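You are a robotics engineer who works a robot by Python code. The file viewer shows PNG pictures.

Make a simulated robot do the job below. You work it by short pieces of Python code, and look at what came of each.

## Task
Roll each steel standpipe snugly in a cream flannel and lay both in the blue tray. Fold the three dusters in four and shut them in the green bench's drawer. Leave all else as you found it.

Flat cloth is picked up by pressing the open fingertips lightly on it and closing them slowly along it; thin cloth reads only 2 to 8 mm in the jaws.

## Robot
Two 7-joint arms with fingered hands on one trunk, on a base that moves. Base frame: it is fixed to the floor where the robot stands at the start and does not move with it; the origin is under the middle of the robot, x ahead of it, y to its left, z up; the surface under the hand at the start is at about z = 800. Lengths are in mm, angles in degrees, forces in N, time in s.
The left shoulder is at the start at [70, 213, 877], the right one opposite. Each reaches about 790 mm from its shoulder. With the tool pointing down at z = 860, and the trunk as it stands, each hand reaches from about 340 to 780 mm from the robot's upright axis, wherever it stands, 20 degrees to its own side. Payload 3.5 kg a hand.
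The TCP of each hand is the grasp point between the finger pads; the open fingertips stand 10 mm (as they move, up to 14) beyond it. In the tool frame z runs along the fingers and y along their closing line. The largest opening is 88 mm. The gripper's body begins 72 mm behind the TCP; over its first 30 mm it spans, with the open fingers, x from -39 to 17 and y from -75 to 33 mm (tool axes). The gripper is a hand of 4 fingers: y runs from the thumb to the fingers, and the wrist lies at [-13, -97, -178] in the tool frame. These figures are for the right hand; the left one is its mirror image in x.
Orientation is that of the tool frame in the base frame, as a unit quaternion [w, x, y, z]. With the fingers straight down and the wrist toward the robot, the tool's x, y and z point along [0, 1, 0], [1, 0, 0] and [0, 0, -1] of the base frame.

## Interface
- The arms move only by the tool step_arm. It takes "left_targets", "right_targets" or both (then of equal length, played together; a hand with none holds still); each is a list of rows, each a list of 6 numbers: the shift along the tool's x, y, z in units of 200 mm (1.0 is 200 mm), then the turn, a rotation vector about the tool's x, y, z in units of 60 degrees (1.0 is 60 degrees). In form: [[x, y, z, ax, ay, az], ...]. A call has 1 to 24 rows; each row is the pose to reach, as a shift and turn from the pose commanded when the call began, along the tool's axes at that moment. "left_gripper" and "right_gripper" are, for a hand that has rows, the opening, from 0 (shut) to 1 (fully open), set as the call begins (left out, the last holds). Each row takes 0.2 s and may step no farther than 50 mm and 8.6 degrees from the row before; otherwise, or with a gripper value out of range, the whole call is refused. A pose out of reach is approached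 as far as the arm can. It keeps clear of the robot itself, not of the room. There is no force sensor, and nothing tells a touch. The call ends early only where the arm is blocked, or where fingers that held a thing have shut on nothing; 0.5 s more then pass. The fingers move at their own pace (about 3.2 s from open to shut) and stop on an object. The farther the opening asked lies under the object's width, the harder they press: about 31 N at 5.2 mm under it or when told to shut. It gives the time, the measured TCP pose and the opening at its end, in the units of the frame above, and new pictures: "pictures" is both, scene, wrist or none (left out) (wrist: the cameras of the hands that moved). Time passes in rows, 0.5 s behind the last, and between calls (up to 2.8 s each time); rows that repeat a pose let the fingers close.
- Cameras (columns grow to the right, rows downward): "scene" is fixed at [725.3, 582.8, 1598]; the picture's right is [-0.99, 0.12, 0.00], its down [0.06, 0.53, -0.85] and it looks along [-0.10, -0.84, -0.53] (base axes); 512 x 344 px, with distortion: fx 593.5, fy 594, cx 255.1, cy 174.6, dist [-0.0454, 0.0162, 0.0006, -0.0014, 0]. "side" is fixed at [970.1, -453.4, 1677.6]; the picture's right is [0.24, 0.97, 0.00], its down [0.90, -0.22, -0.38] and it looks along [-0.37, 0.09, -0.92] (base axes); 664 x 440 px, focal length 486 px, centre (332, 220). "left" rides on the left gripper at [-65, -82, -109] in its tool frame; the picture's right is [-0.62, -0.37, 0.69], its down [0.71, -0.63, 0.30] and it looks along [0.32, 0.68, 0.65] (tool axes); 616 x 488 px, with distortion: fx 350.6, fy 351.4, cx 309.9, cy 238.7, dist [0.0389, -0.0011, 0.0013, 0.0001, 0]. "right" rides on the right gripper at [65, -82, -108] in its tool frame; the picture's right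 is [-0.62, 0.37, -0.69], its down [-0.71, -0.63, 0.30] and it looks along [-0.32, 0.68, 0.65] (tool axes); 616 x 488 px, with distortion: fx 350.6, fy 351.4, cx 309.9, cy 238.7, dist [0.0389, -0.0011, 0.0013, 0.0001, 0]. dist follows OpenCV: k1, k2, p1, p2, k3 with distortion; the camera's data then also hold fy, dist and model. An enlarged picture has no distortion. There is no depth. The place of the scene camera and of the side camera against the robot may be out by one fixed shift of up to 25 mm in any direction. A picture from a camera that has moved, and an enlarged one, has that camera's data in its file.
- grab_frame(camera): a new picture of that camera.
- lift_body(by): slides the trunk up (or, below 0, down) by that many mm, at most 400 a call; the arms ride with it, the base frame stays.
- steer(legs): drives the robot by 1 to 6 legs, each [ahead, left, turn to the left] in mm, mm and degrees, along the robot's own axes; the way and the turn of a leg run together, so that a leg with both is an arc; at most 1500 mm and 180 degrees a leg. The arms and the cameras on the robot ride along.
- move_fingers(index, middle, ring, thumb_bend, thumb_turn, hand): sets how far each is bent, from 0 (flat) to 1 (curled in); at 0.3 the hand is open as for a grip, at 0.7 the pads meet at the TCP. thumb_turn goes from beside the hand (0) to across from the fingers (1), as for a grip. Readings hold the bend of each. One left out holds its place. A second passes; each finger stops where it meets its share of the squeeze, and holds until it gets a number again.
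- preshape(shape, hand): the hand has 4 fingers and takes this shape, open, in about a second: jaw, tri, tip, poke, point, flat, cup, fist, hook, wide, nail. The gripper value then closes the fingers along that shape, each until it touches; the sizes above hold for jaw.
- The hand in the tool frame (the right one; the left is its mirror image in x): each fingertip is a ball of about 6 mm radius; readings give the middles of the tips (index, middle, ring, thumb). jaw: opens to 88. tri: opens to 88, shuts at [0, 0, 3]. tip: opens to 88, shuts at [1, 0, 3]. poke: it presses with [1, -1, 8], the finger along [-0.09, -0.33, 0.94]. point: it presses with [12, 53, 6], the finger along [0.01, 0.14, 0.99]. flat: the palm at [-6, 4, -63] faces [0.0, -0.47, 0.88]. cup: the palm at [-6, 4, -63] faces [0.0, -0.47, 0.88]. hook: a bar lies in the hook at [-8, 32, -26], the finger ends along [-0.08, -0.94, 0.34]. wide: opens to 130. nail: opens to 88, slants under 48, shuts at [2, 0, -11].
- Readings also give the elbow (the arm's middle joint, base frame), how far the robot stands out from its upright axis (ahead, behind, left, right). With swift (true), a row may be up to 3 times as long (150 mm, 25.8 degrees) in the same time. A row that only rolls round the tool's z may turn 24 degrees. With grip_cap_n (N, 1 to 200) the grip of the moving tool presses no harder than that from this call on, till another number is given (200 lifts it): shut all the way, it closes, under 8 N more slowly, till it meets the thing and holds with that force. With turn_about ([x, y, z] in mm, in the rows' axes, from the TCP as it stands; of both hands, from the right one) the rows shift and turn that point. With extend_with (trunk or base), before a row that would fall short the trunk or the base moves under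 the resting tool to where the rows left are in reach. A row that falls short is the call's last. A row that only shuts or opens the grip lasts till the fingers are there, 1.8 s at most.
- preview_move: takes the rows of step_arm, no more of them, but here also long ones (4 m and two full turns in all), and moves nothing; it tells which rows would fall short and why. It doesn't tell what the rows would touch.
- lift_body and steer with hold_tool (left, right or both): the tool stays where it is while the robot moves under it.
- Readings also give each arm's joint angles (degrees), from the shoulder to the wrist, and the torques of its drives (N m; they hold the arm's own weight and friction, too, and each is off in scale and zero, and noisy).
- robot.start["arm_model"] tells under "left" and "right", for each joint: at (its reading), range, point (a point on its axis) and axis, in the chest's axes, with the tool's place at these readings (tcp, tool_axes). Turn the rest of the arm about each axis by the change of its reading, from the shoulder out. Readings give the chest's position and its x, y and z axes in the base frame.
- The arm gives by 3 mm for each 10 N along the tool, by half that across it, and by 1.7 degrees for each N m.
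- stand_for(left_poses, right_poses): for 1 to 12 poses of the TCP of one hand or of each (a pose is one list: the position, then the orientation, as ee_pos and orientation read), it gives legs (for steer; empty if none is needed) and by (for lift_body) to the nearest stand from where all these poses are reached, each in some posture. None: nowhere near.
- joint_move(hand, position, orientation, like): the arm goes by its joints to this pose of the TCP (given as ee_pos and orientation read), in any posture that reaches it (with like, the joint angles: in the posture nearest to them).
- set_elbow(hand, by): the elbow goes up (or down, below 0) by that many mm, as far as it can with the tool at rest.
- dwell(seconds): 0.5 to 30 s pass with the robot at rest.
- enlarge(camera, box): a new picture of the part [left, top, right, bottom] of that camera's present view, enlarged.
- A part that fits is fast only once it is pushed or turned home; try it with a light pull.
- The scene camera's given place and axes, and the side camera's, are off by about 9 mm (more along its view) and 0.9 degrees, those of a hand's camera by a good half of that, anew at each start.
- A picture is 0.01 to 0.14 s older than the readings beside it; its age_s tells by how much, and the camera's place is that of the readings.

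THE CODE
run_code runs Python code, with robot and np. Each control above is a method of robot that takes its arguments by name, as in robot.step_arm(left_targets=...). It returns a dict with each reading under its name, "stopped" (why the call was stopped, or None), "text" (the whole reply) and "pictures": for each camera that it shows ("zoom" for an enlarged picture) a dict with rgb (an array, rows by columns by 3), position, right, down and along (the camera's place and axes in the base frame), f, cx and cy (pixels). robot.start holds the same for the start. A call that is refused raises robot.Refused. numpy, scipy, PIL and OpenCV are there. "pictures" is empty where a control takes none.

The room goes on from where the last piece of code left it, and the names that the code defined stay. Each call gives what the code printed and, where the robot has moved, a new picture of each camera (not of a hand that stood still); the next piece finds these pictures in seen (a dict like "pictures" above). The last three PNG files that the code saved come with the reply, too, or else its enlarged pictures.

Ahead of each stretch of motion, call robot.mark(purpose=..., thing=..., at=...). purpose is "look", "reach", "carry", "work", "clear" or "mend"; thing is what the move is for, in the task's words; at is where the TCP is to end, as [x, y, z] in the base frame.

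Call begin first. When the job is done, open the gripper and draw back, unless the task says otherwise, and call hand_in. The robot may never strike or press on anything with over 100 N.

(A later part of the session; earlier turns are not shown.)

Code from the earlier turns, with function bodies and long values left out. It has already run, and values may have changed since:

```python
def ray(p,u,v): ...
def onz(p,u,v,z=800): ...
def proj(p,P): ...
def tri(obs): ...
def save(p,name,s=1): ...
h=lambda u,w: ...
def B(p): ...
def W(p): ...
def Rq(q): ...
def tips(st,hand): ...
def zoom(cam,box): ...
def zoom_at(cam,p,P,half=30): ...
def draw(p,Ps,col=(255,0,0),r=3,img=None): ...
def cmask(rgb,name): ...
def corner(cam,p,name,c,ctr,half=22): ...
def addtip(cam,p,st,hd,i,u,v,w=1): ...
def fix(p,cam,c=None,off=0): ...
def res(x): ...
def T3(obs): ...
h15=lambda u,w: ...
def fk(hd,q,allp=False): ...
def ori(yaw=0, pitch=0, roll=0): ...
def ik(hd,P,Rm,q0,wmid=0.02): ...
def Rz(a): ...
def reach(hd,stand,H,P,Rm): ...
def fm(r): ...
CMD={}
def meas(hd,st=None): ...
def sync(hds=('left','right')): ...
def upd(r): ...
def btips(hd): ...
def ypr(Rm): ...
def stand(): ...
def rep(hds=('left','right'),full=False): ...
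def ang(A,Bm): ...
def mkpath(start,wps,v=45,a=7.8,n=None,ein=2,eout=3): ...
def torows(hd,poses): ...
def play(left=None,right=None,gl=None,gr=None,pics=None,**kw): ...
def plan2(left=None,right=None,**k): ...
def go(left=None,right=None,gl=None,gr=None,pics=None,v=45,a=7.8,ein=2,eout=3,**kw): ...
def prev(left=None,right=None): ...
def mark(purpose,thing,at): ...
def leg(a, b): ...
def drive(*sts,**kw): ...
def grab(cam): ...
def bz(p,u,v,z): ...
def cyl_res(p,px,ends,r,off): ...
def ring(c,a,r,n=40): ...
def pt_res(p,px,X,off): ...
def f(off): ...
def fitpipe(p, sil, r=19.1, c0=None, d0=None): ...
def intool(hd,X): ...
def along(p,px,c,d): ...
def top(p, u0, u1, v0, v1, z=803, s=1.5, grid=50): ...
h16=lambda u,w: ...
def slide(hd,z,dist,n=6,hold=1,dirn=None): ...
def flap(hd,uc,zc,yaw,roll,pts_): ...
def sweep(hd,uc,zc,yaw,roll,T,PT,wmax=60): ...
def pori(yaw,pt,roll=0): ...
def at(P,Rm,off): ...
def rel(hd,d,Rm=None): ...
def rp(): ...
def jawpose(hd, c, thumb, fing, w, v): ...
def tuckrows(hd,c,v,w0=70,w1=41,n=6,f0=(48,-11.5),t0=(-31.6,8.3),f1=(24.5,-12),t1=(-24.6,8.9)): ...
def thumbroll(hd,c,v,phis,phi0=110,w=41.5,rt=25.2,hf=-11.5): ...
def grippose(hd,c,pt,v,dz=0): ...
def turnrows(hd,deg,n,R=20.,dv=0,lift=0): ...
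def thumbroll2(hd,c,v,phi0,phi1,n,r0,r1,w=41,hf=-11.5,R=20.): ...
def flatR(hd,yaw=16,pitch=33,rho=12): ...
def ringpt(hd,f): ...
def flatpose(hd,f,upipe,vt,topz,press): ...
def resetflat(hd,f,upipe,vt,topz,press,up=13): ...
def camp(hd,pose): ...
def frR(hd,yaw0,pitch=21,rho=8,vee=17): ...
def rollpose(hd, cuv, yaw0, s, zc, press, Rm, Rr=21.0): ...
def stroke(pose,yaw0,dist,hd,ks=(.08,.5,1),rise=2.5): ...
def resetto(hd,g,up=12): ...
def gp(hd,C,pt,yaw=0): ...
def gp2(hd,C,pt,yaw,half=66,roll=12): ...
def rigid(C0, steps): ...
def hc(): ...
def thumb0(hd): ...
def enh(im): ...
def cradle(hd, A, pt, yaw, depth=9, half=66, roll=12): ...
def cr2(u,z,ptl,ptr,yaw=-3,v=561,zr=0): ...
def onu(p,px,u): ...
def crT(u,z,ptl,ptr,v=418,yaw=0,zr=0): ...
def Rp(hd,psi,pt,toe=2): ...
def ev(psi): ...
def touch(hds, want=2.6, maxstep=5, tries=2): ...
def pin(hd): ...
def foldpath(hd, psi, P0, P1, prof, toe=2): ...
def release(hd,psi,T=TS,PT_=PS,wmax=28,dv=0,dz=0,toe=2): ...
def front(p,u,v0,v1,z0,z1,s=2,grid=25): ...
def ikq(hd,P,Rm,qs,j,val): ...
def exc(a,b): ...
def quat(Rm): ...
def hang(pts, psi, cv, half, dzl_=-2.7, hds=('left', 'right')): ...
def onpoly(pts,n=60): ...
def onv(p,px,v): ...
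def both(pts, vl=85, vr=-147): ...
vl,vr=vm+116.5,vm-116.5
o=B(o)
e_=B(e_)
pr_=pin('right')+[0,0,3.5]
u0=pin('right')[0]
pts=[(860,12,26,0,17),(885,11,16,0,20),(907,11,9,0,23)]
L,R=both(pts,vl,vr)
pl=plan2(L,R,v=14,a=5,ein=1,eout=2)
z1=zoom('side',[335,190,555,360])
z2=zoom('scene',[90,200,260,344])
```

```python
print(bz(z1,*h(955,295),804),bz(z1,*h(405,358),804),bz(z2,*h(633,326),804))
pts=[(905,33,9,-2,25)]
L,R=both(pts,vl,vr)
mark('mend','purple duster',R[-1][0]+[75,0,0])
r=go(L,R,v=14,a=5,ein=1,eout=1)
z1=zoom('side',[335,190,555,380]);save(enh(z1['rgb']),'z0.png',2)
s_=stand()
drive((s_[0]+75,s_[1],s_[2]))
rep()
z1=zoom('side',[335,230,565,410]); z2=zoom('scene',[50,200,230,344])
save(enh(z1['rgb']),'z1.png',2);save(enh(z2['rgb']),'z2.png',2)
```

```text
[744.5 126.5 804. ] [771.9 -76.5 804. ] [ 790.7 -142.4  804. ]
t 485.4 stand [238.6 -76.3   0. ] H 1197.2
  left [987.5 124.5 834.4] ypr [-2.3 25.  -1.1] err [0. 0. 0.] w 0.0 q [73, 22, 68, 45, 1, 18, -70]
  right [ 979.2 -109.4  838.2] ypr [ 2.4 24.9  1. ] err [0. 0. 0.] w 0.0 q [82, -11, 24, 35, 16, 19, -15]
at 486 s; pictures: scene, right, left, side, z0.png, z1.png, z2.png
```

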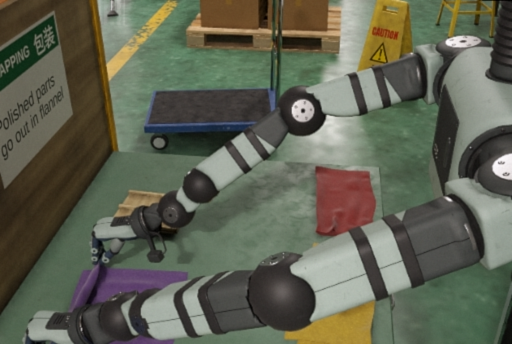

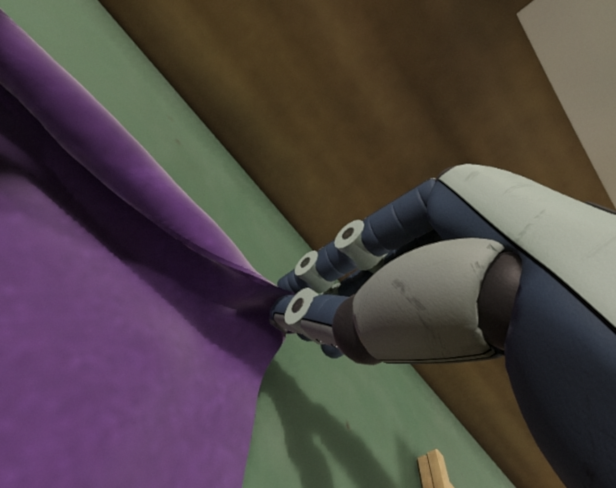

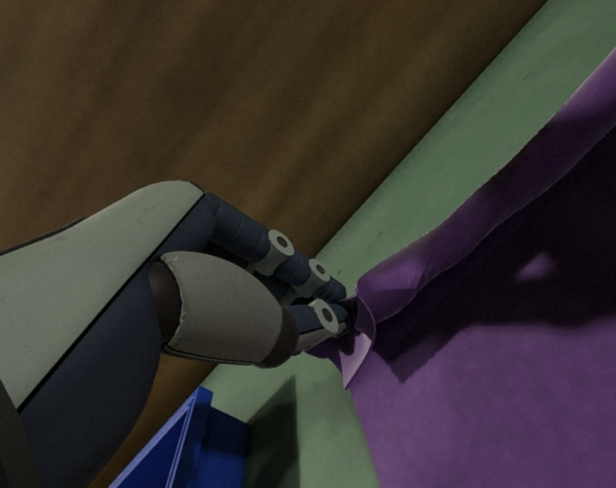

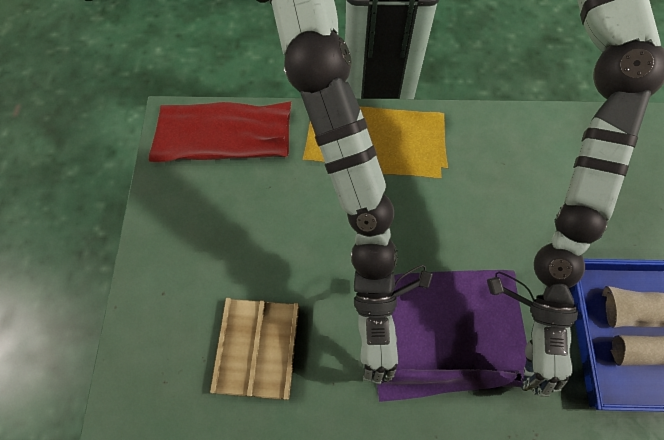

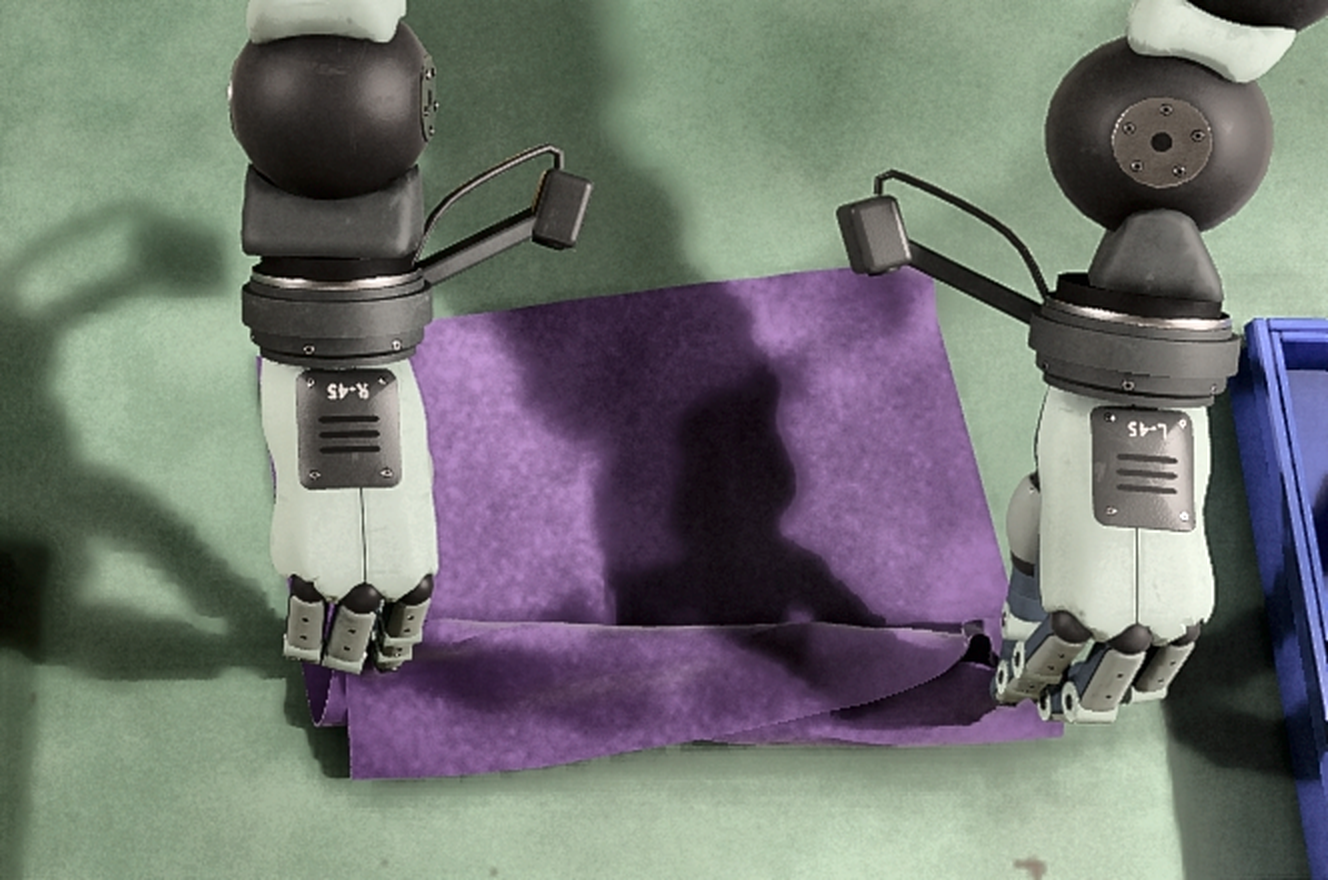

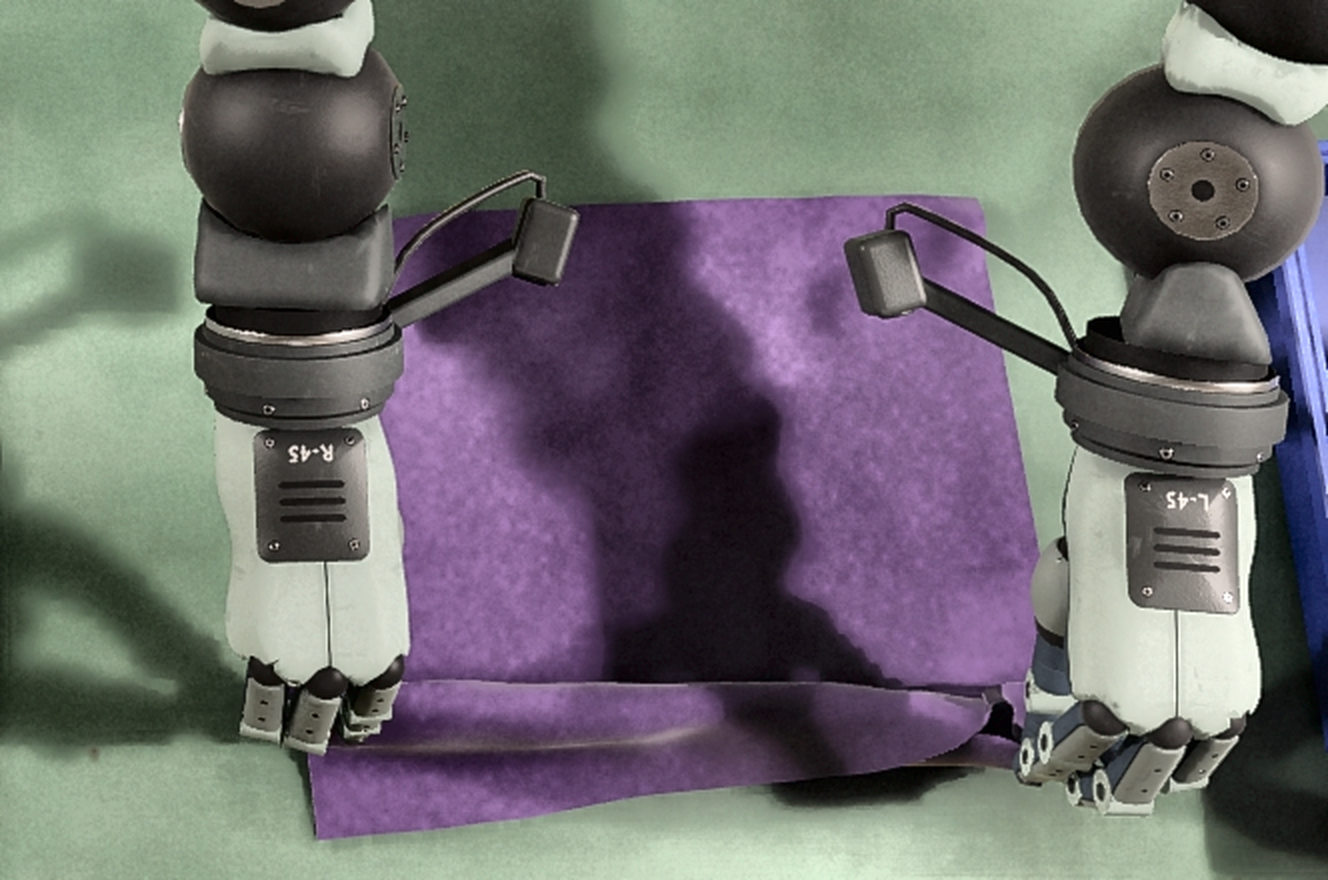

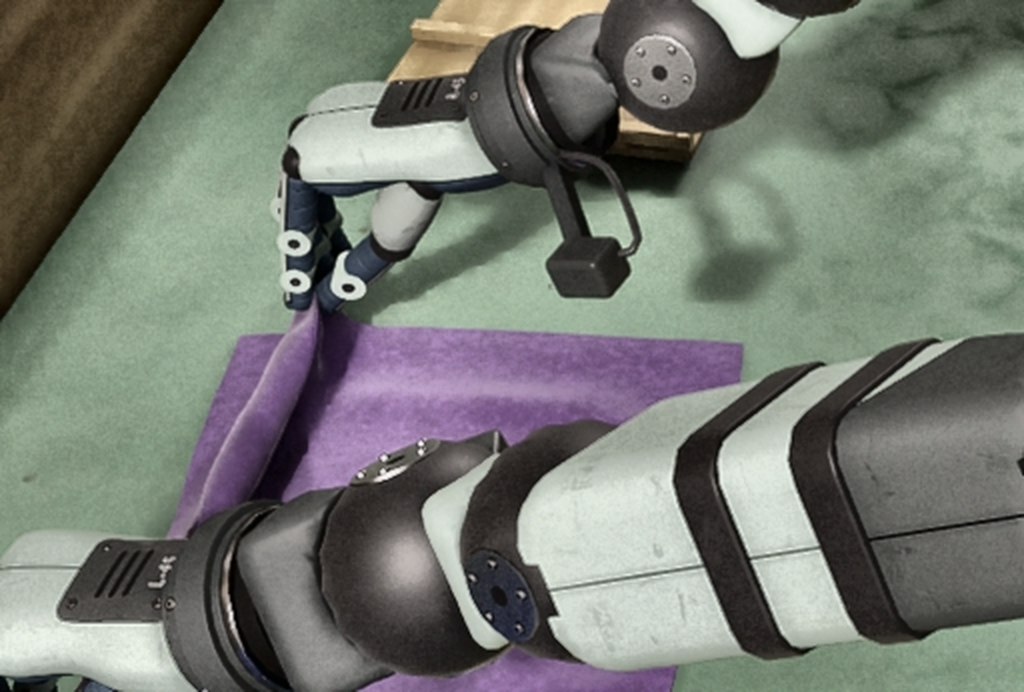

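```python
Dn=bz(z1,*h(980,198),804);Cn=bz(z2,*h(743,343),804);print(Dn,Cn,bz(z1,*h(700,202),804),bz(z1,*h(400,217),804),bz(z1,*h(317,838),804),bz(z2,*h(238,336),804),bz(z1,*h(1030,510),804),bz(z2,*h(450,332),804))
print(np.linalg.norm(Dn-Cn))
for H_ in (1197,1160,1130):
  for S_ in (stand(),):
    print(H_)
    for hd,P,Rm in [('left',(938,108,806),Rp('left',0,0,0)),('right',(946,-80,809),Rp('right',0,0,0)),('left',(960,108,960),Rp('left',0,2,0)),('right',(965,-80,963),Rp('right',0,2,0)),('left',(750,108,816),Rp('left',0,25,0)),('right',(750,-80,819),Rp('right',0,25,0)),('right',(815,12,809),pori(90,0,0)),('left',(815,12,809),pori(-90,0,0))]:
        q,e_,m=reach(hd,S_,H_,P,Rm);print('   ',hd,P,np.round(q).astype(int),round(e_,1),round(m))
```

```text
[790.5 146.  804. ] [ 812.4 -128.1  804. ] [793.8  39.  804. ] [801.5 -75.6 804. ] [1023.6 -111.9  804. ] [1024.  -102.6  804. ] [907.9 149.2 804. ] [ 936.4 -117.6  804. ]
274.9895295741837
1197
    left (938, 108, 806) [ 82   9  44  34  23  -7 -39] 0.0 32
    right (946, -80, 809) [ 73 -20 -23  11   0 -26  32] 16.6 3
    left (960, 108, 960) [101  13  49  46  36  -9 -41] 0.0 36
    right (965, -80, 963) [ 95 -21  -6  21   6 -36  18] 0.0 2
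    left (750, 108, 816) [ 84  39  32 109 -40  61 -82] 0.0 35
    right (750, -80, 819) [82  4 54 95 51 73 -2] 0.0 27
    right (815, 12, 809) [ 73 -17  34  11   0 -54 -86] 3.7 6
    left (815, 12, 809) [ 88  10  27  47 -14 -46 -90] 0.0 33
1160
    left (938, 108, 806) [ 87  13  53  42  31  -2 -46] 0.0 36
    right (946, -80, 809) [ 77 -20 -20  11   0 -31  30] 6.6 3
    left (960, 108, 960) [106  13  47  47  38 -12 -40] 0.0 36
    right (965, -80, 963) [100 -20   1  25  12 -37  12] 0.0 3
    left (750, 108, 816) [ 91  41  32 116 -33  63 -78] 0.0 28
    right (750, -80, 819) [87  2 58 99 68 70 13] 0.0 16
    right (815, 12, 809) [ 84 -12  36  29   1 -49 -85] 0.0 11
    left (815, 12, 809) [ 95  11  27  54 -12 -46 -89] 0.0 34
1130
    left (938, 108, 806) [ 91  15  53  47  33  -1 -45] 0.0 38
    right (946, -80, 809) [ 82 -21 -17  14   0 -34  28] 0.1 2
    left (960, 108, 960) [110  12  46  47  39 -15 -39] 0.0 35
    right (965, -80, 963) [104 -20   2  25  11 -40  11] 0.0 3
    left (750, 108, 816) [ 94  47  37 120 -24  63 -77] 0.0 24
    right (750, -80, 819) [ 98  -6  50 103  73  60  30] 0.0 11
    right (815, 12, 809) [ 90 -10  41  37   6 -47 -87] 0.0 13
    left (815, 12, 809) [ 99  13  28  59 -10 -46 -89] 0.0 36
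at 486 s; pictures: none, as the robot has not moved
```

```python
for S_ in [(275,0,0),(285,10,0),(295,0,0)]:
    print(S_)
    for hd,P,Rm in [('left',CMD['left'][0],CMD['left'][1]),('right',CMD['right'][0],CMD['right'][1]),('left',(935,108,806),Rp('left',0,0,0)),('right',(946,-80,809),Rp('right',0,0,0)),('left',(940,108,960),Rp('left',0,2,0)),('right',(945,-80,963),Rp('right',0,2,0)),('left',(780,108,816),Rp('left',0,25,0)),('right',(780,-80,819),Rp('right',0,25,0)),('right',(845,12,809),pori(90,0,0)),('left',(845,12,809),pori(-90,0,0))]:
        q,e_,m=reach(hd,S_,1197,P,Rm);print('   ',hd,np.round(P),np.round(q).astype(int),round(e_,1),round(m))
```

```text
(275, 0, 0)
    left [987. 124. 834.] [ 78  18  60  58   5  32 -59] 0.0 41
    right [ 979. -109.  838.] [ 89   7  32  61   8  32 -28] 0.0 30
    left [935 108 806] [ 81  12  65  51  35  15 -47] 0.0 35
    right [946 -80 809] [ 86   0  43  45  30   3 -28] 0.0 23
    left [940 108 960] [107  14  54  69  43   6 -30] 0.0 37
    right [945 -80 963] [111   5  42  66  36  -1 -19] 0.0 28
    left [780 108 816] [ 81  28  39 108 -30  72 -74] 0.0 36
    right [780 -80 819] [ 90  14  40 107  25  75 -16] 0.0 37
    right [845  12 809] [ 85   0  39  43   2 -43 -95] 0.0 23
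    left [845  12 809] [ 86   3  37  46   0 -43 -95] 0.0 26
(285, 10, 0)
    left [987. 124. 834.] [ 78  18  60  61   5  35 -59] 0.0 41
    right [ 979. -109.  838.] [ 91   8  30  65   6  34 -27] 0.0 31
    left [935 108 806] [ 81  12  66  55  36  18 -46] 0.0 35
    right [946 -80 809] [ 88   4  44  51  29   7 -28] 0.0 27
    left [940 108 960] [107  13  54  72  44   8 -27] 0.0 36
    right [945 -80 963] [112   7  41  71  35   1 -18] 0.0 30
    left [780 108 816] [ 82  25  37 109 -31  75 -72] 0.0 35
    right [780 -80 819] [ 90  18  37 110  12  77 -28] 0.0 34
    right [845  12 809] [ 87   3  38  50   1 -40 -94] 0.0 26
    left [845  12 809] [ 87   4  40  50   3 -40 -97] 0.0 27
(295, 0, 0)
    left [987. 124. 834.] [ 80  21  58  66   4  37 -58] 0.0 44
    right [ 979. -109.  838.] [ 91   9  33  68   8  37 -29] 0.0 32
    left [935 108 806] [ 83  15  63  61  36  19 -43] 0.0 38
    right [946 -80 809] [ 89   3  43  55  30   8 -25] 0.0 26
    left [940 108 960] [109  16  53  77  43   9 -26] 0.0 39
    right [945 -80 963] [114   6  40  74  35   2 -15] 0.0 29
    left [780 108 816] [ 86  23  30 112 -33  77 -68] 0.0 32
    right [780 -80 819] [ 87  19  40 111  11  79 -32] 0.0 33
    right [845  12 809] [ 87   4  42  53   6 -37 -98] 0.0 27
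    left [845  12 809] [ 89   6  39  56   3 -37 -97] 0.0 29
at 486 s; pictures: none, as the robot has not moved
```

```python
mark('work','purple duster',CMD['right'][0])
c0={k:CMD[k] for k in CMD}
drive((280,0,0),hold_tool='both')
rep()
print([CMD[k][0]-c0[k][0] for k in CMD])
mark('clear','purple duster',(960,-92,880))
pl_,pr_=CMD['left'][0],CMD['right'][0]
L=[(pl_+[3,0,-3],Rp('left',0,22,2)),(pl_+[7,0,-5],Rp('left',0,19,2)),(pl_+[11,0,-4],Rp('left',0,16,2)),(pl_+[14,0,2],Rp('left',0,13,2)),(pl_+[14,0,14],Rp('left',0,10,2))]
R=[(pr_+[3,0,-3],Rp('right',0,22,2)),(pr_+[6,0,-5],Rp('right',0,19,2)),(pr_+[8,0,-4],Rp('right',0,16,2)),(pr_+[9,0,2],Rp('right',0,13,2)),(pr_+[8,0,14],Rp('right',0,10,2))]
L2=mkpath(L[-1],[(pl_+[0,-4,45],Rp('left',0,6,1)),((945,110,885),Rp('left',0,2,0))],v=25,ein=0,eout=2)
R2=mkpath(R[-1],[(pr_+[-4,8,42],Rp('right',0,6,1)),((950,-85,885),Rp('right',0,2,0))],v=25,ein=0,eout=2,n=len(L2))
r=play(L+L2,R+R2,gl=40,gr=40,pics='wrist')
rep()
z1=zoom('side',[335,230,565,420]); z2=zoom('scene',[40,200,230,344])
save(enh(z1['rgb']),'z1.png',2);save(enh(z2['rgb']),'z2.png',2)
```

```text
t 488.5 stand [281.    1.5   0. ] H 1197.1
  left [987.8 122.8 834.7] ypr [-2.4 25.  -1.1] err [0. 0. 0.] w 0.0 q [75, 22, 67, 63, 3, 35, -67]
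  right [ 978.2 -111.5  837.9] ypr [ 2.2 24.8  1. ] err [0. 0. 0.] w 0.0 q [95, 1, 20, 67, 8, 34, -13]
[array([ 0.3, -1.7,  0.3]), array([-1. , -2.1, -0.3])]
t 491.6 stand [281.    1.5   0. ] H 1197.6
  left [945.4 109.9 884.7] ypr [ 0.   2.  -2.1] err [ 0.4 -0.1 -0.3] w 38.6 q [84, 20, 82, 64, 47, 26, -52]
  right [950.6 -85.4 884.7] ypr [-0.   2.2  2.1] err [ 0.6 -0.4 -0.3] w 39.7 q [106, -1, 26, 66, 23, 2, -8]
at 492 s; pictures: scene, right, left, side, z1.png, z2.png
```

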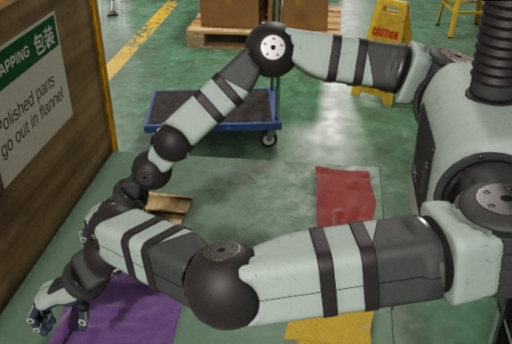

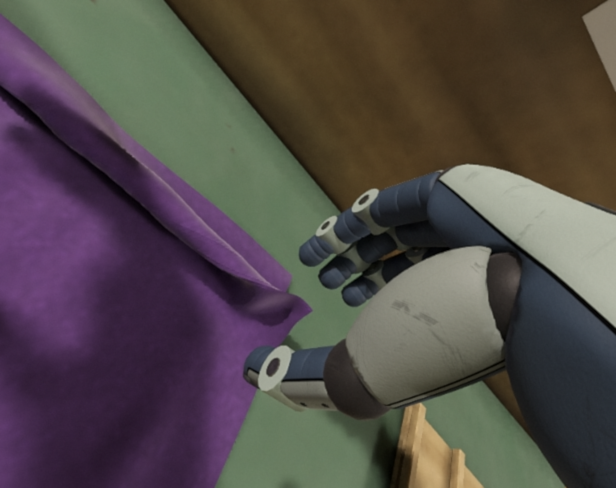

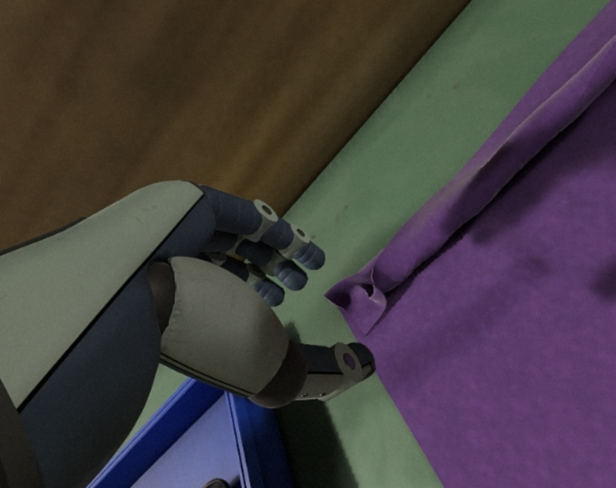

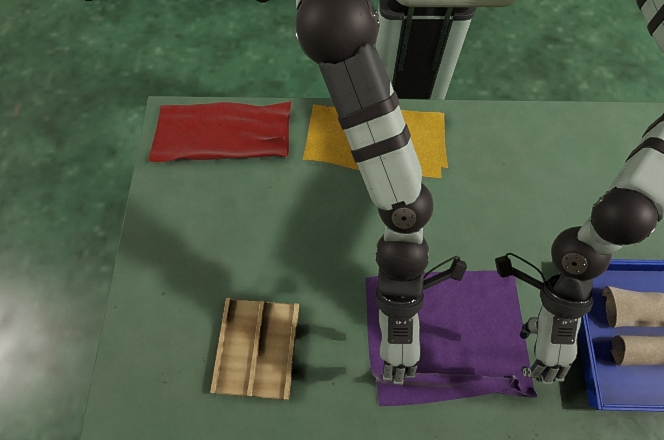

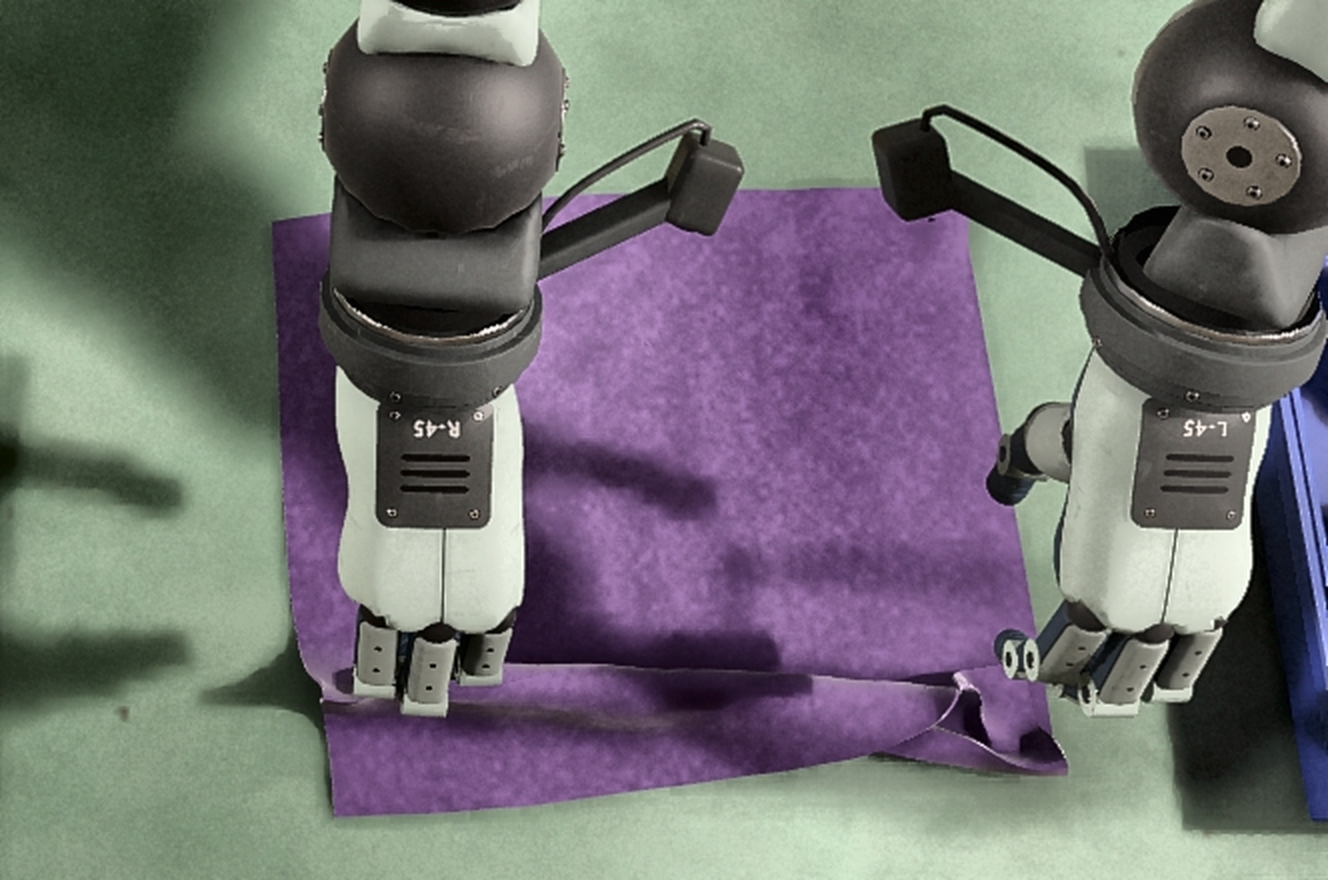

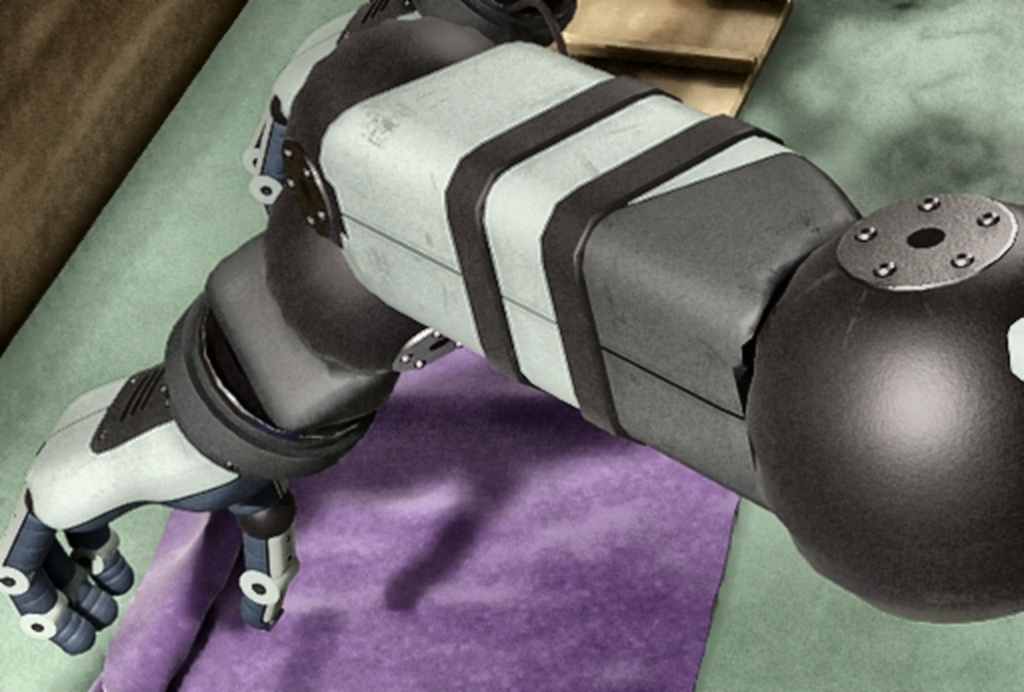

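```python
save(top(z1,770,1050,-150,180,804,3.5,25),'top.png')
Cn=bz(z1,*h(272,221),804);Dn=np.array([790.5,146,804]);print(Cn,[bz(z1,*h(*p),804) for p in [(328,213),(550,196),(760,189),(870,187),(968,230),(1030,590),(285,520),(295,620),(333,816)]])
pw=fix(r['pictures']['right'],'right');pwl=fix(r['pictures']['left'],'left')
print('ridge foot R',[bz(pw,*p,800.5) for p in [(275,325),(235,305),(190,255),(130,197),(60,135)]])
print('ridge foot L',[bz(pwl,*p,800.5) for p in [(368,335),(388,292),(440,255),(520,175),(600,95)]])
print('edges',[bz(pw,*p,800.5) for p in [(240,425),(213,485)]],[bz(pwl,*p,800.5) for p in [(400,412),(443,485)]])
for z in (815,825):print([bz(z1,*h(*p),z) for p in [(520,663),(700,668),(900,683),(1000,665)]])
```

```text
[ 808.8 -132.6  804. ] [array([ 805.1, -110.1,  804. ]), array([796.7, -20.7, 804. ]), array([792.5,  64.1, 804. ]), array([790.9, 108.5, 804. ]), array([808.2, 145.7, 804. ]), array([947.6, 151.1, 804. ]), array([ 926.1, -128.9,  804. ]), array([ 962.8, -125.6,  804. ]), array([1031.2, -112.8,  804. ])]
ridge foot R [array([ 989.9, -122. ,  800.5]), array([980.8, -91.2, 800.5]), array([985.2, -50.7, 800.5]), array([986.7,  -5.8, 800.5]), array([986. ,  37.1, 800.5])]
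ridge foot L [array([968.3, 135.7, 800.5]), array([981.4, 108. , 800.5]), array([975.8,  67.6, 800.5]), array([979.4,   6.2, 800.5]), array([982.9, -45.4, 800.5])]
edges [array([ 929.7, -131.4,  800.5]), array([ 901.9, -132.5,  800.5])] [array([920.9, 142.2, 800.5]), array([884.9, 140.8, 800.5])]
[array([977.9, -44.1, 815. ]), array([978.6,  21.9, 815. ]), array([982.7,  94.7, 815. ]), array([975.8, 132.1, 815. ])]
[array([978.8, -45.8, 825. ]), array([979.5,  19.4, 825. ]), array([983.6,  91.4, 825. ]), array([976.7, 128.4, 825. ])]
at 492 s; pictures: top.png
```

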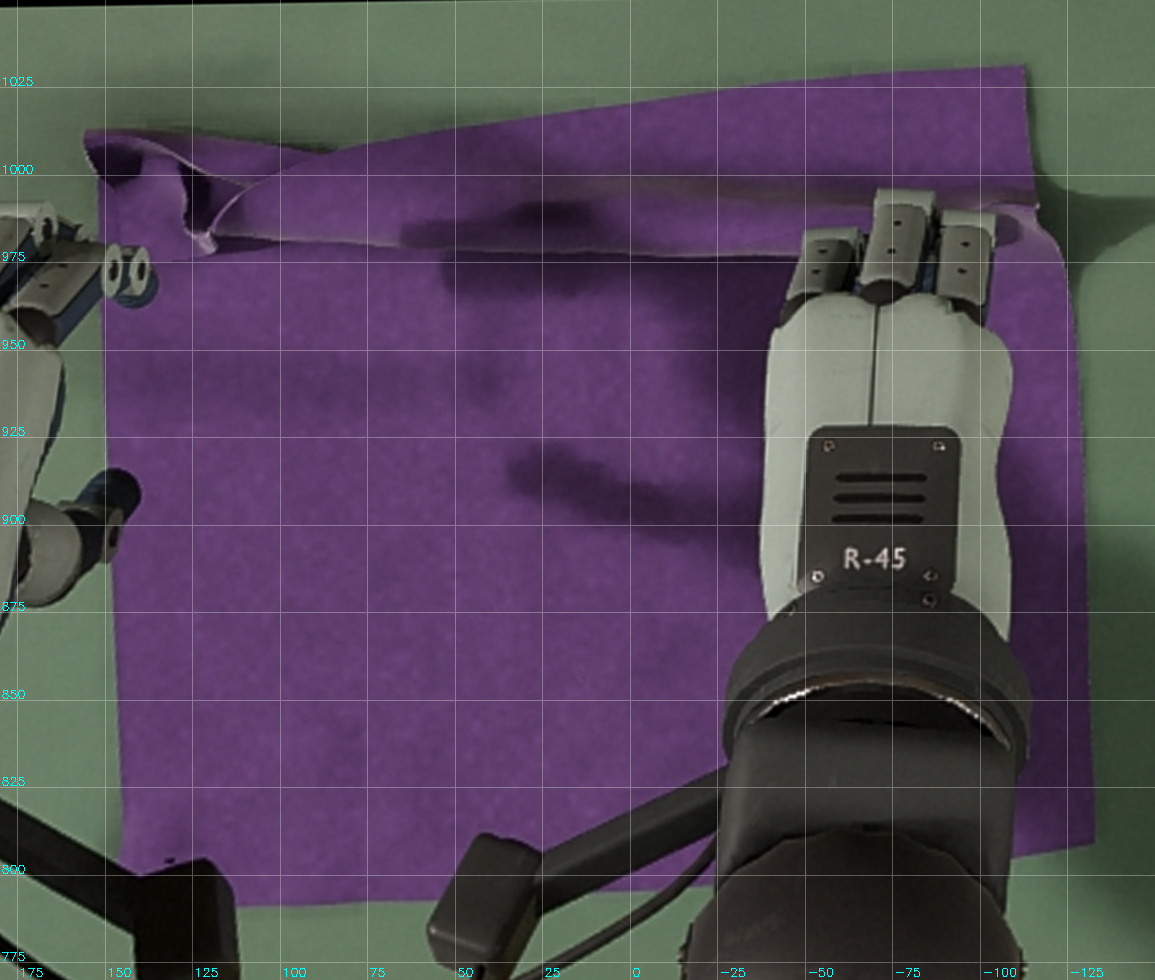

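```python
psi=3
PLc=np.array([929.5,100,806.]);PRc=np.array([940.5,-87,808.7])
RL=Rp('left',psi,0,0);RR=Rp('right',psi,0,0)
mark('reach','purple duster',PRc)
r=go(left=[(PLc+[-4,2,32],RL),(PLc,RL)],right=[(PRc+[-6,0,30],RR),(PRc,RR)],v=25,eout=4,pics='wrist')
rep(full=True)
```

```text
t 493.4 stand [281.    1.6   0. ] H 1197.9
  left [929.8 100.3 808.4] ypr [ 3.2  0.2 -1.9] err [0.3 0.3 2.4] w 38.8 q [77, 15, 78, 57, 41, 26, -51]
    tips [[-5.2, 26.0, 3.7], [9.1, 25.8, 2.5], [23.1, 26.5, 0.3], [-0.2, -26.5, 3.2]] z [805.  805.7 807.4 805.1] bend [0.51, 0.53, 0.51, 0.52, 1.0] tq [13.97, -0.69, 4.29, -0.52, -0.18, -0.12, -0.02]
  right [940.5 -86.4 811.9] ypr [3.  0.3 2.2] err [-0.   0.6  3.2] w 40.7 q [95, -2, 23, 58, 17, 2, -11]
    tips [[5.1, 25.7, 3.2], [-9.9, 25.5, 3.0], [-22.6, 26.3, 0.4], [-0.5, -27.8, 2.4]] z [809.1 808.7 810.8 809.3] bend [0.52, 0.52, 0.52, 0.52, 1.0] tq [12.89, -0.04, 1.37, -3.32, -0.01, 0.11, -0.02]
at 493 s; pictures: scene, right, left, side
```

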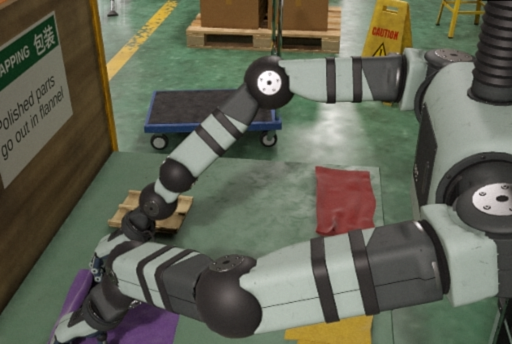

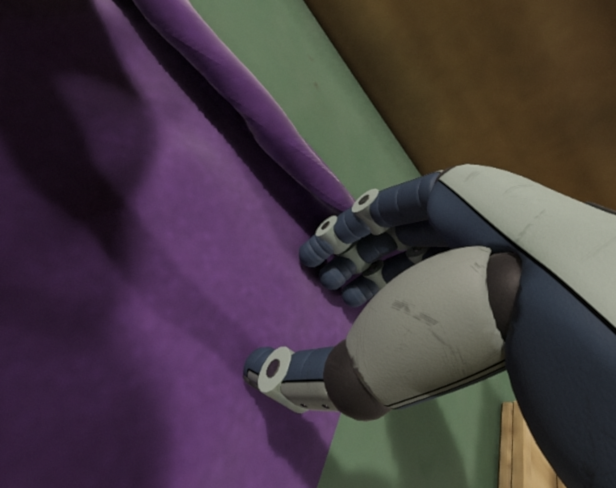

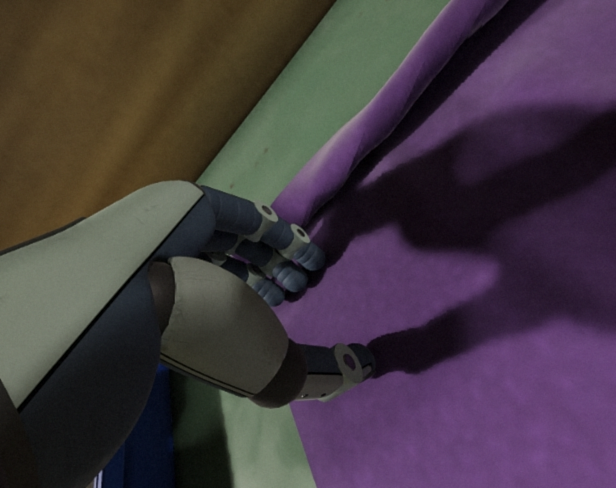

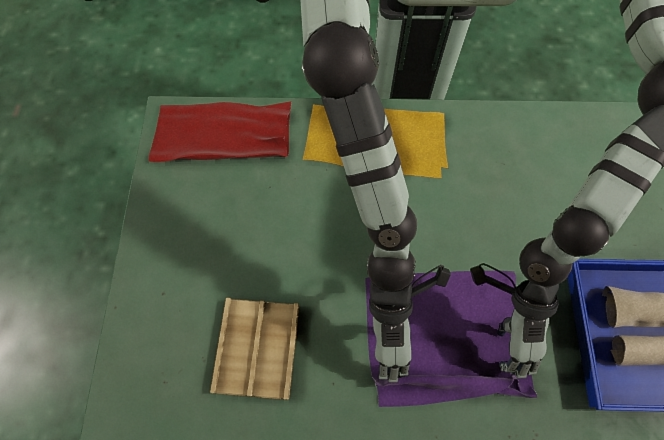

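```python
play(left=[CMD['left']],right=[CMD['right']],gl=0,gr=0)
rep()
mark('work','purple duster',(935,-87,968))
L=[(PLc+[0,0,40],RL),((932,100,965.3),Rp('left',1.5,2,0))]
R=[(PRc+[0,0,40],RR),((937,-87,968),Rp('right',1.5,2,0))]
r=go(L,R,v=22,pics='wrist')
rep()
z1=zoom('side',[345,270,585,420]); z2=zoom('scene',[0,190,190,344])
save(enh(z1['rgb']),'z1.png',2);save(enh(z2['rgb']),'z2.png',2)
```

```text
t 496.1 stand [281.    1.6   0. ] H 1197.7
  left [930.9  99.7 808.9] ypr [ 3.2  0.2 -2.1] err [ 1.4 -0.3  2.9] w 0.0 q [77, 15, 78, 57, 40, 26, -51]
  right [941.8 -85.8 812.3] ypr [3.  0.3 2.2] err [1.3 1.2 3.6] w 0.0 q [94, -2, 23, 57, 17, 2, -11]
t 498.5 stand [281.    1.6   0. ] H 1198.1
  left [932.9  99.6 964.4] ypr [ 1.6  1.8 -2. ] err [ 0.9 -0.4 -0.9] w 0.0 q [93, 20, 86, 71, 61, 26, -43]
  right [937.4 -86.5 967.9] ypr [1.9 1.7 1.8] err [ 0.4  0.5 -0.1] w 0.0 q [120, 1, 27, 77, 24, -2, -7]
at 500 s; pictures: scene, right, left, side, z1.png, z2.png
```

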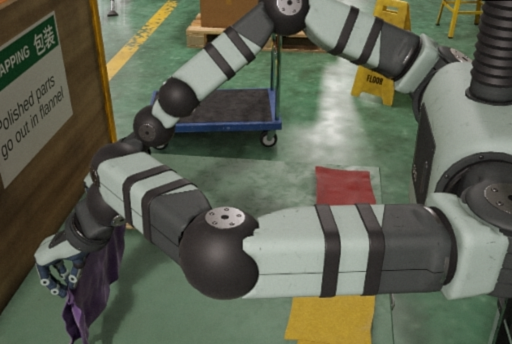

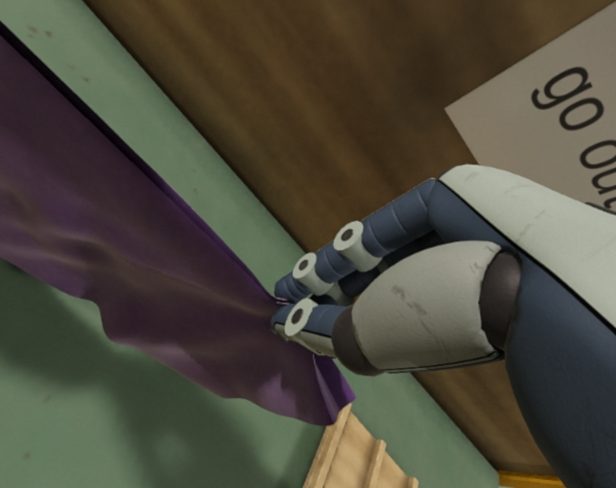

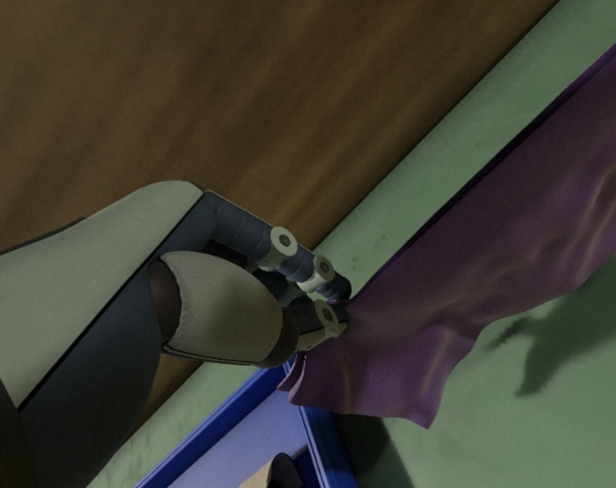

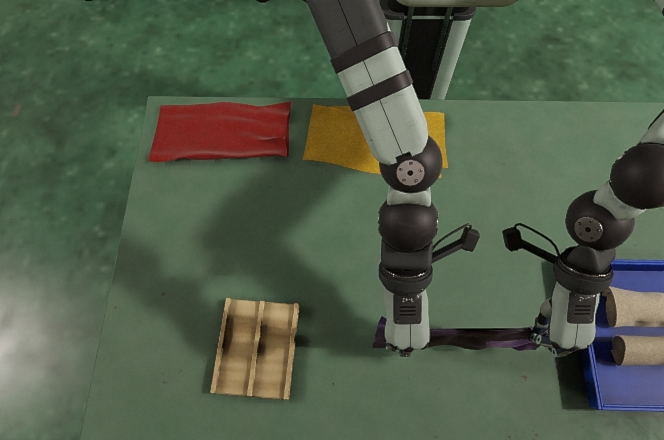

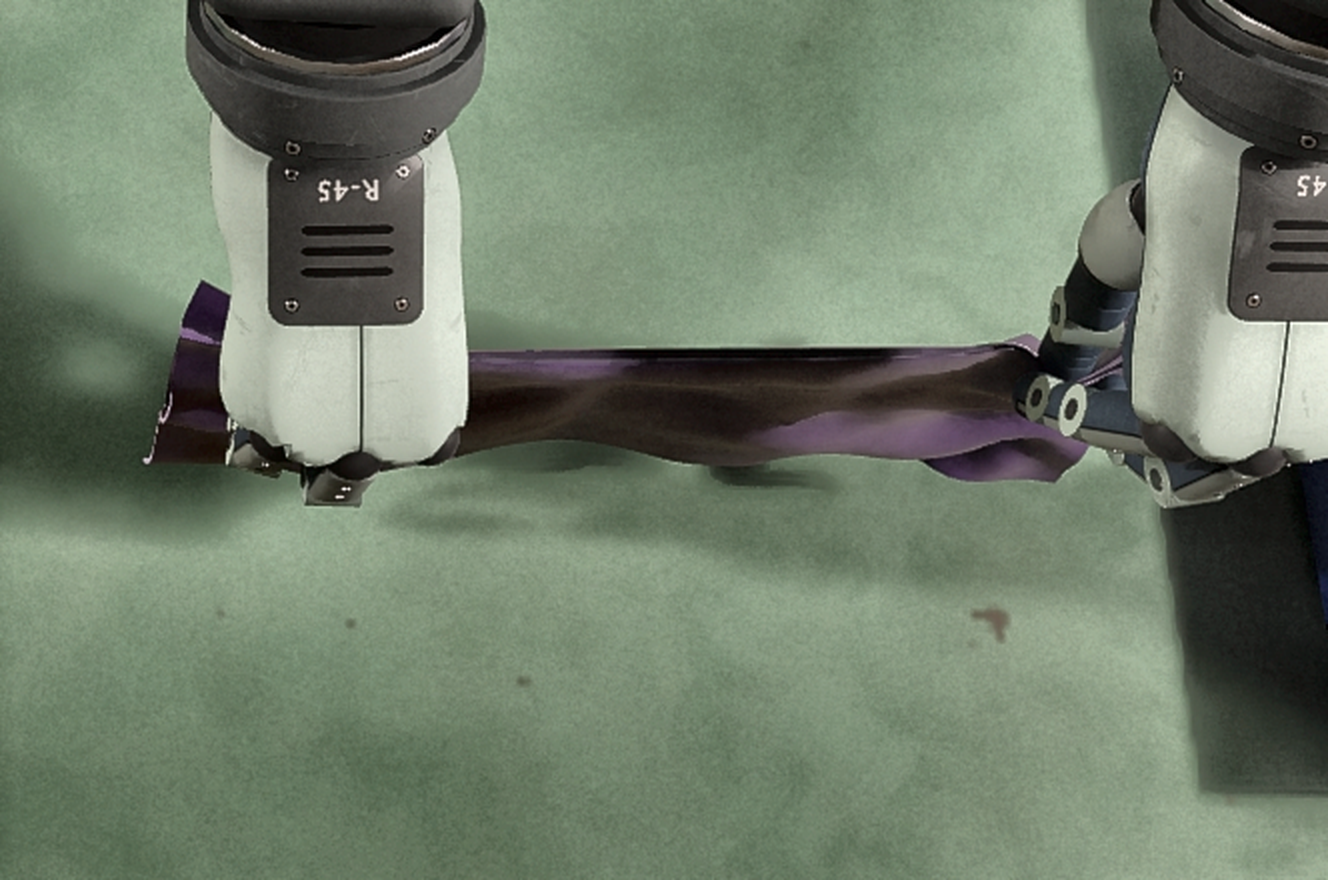

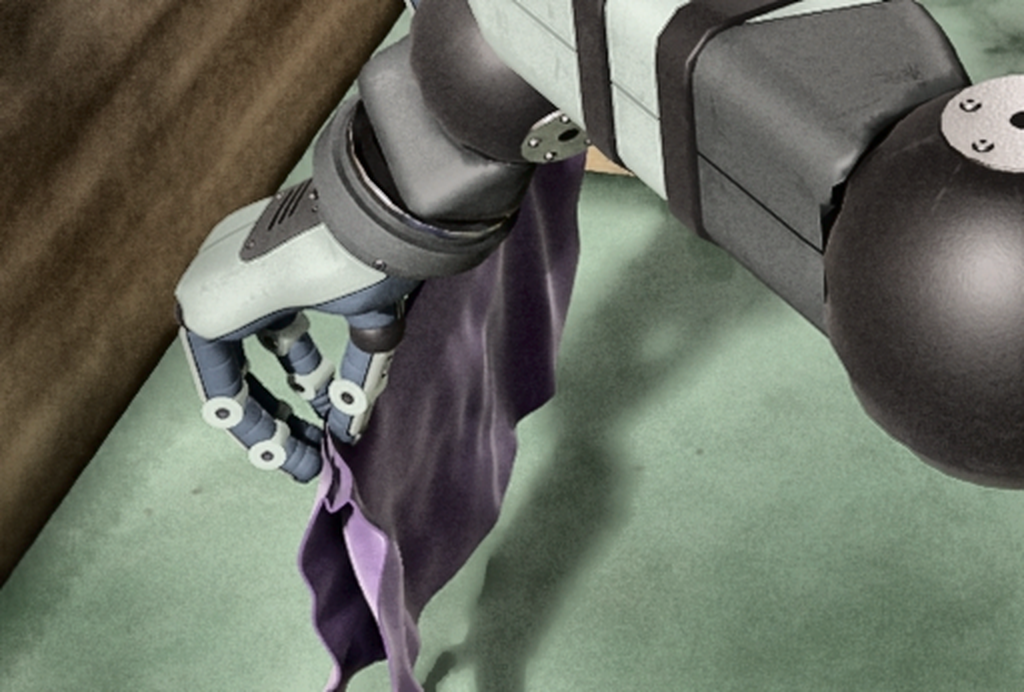

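```python
cv=6.5;half=93.5
pts=[(928,955,4),(915,937,8),(880,904,14),(836,862,20),(796,830,24),(772,817,25)]
hp=hang(pts,0,cv,half)
mark('work','purple duster',hp['right'][-1][0])
r=go(hp['left'],hp['right'],v=20,a=5,pics='wrist')
rep(full=True)
z1=zoom('side',[345,230,565,370]); z2=zoom('scene',[60,220,240,344])
save(enh(z1['rgb']),'z1.png',2);save(enh(z2['rgb']),'z2.png',2)
```

```text
t 502.9 stand [281.    1.6   0. ] H 1196.8
  left [771.7 100.6 816.6] ypr [ 0.1 24.8 -1.7] err [ 1.   0.5 -0.4] w 0.0 q [89, 21, 34, 112, -10, 78, -47]
    tips [[-8.1, 1.6, 3.1], [10.3, 3.4, 4.2], [23.5, -0.4, 1.1], [-0.5, -7.0, 3.6]] z [814.7 813.9 814.8 810.4] bend [0.7, 0.71, 0.72, 0.7, 1.0] tq [11.81, 1.24, 4.38, 0.71, -0.53, 0.54, -0.04]
  right [771.4 -86.5 819.3] ypr [-0.  25.   2.2] err [ 0.7  0.6 -0.4] w 0.0 q [92, 4, 37, 109, 57, 75, 22]
    tips [[6.1, 1.3, 3.4], [-8.7, 1.7, 3.1], [-22.2, -0.9, 1.0], [-0.7, -7.6, 3.1]] z [817.  816.9 817.2 813.3] bend [0.7, 0.71, 0.72, 0.7, 1.0] tq [12.26, 0.73, 2.62, 0.35, 0.35, 0.64, 0.06]
at 503 s; pictures: scene, right, left, side, z1.png, z2.png
```

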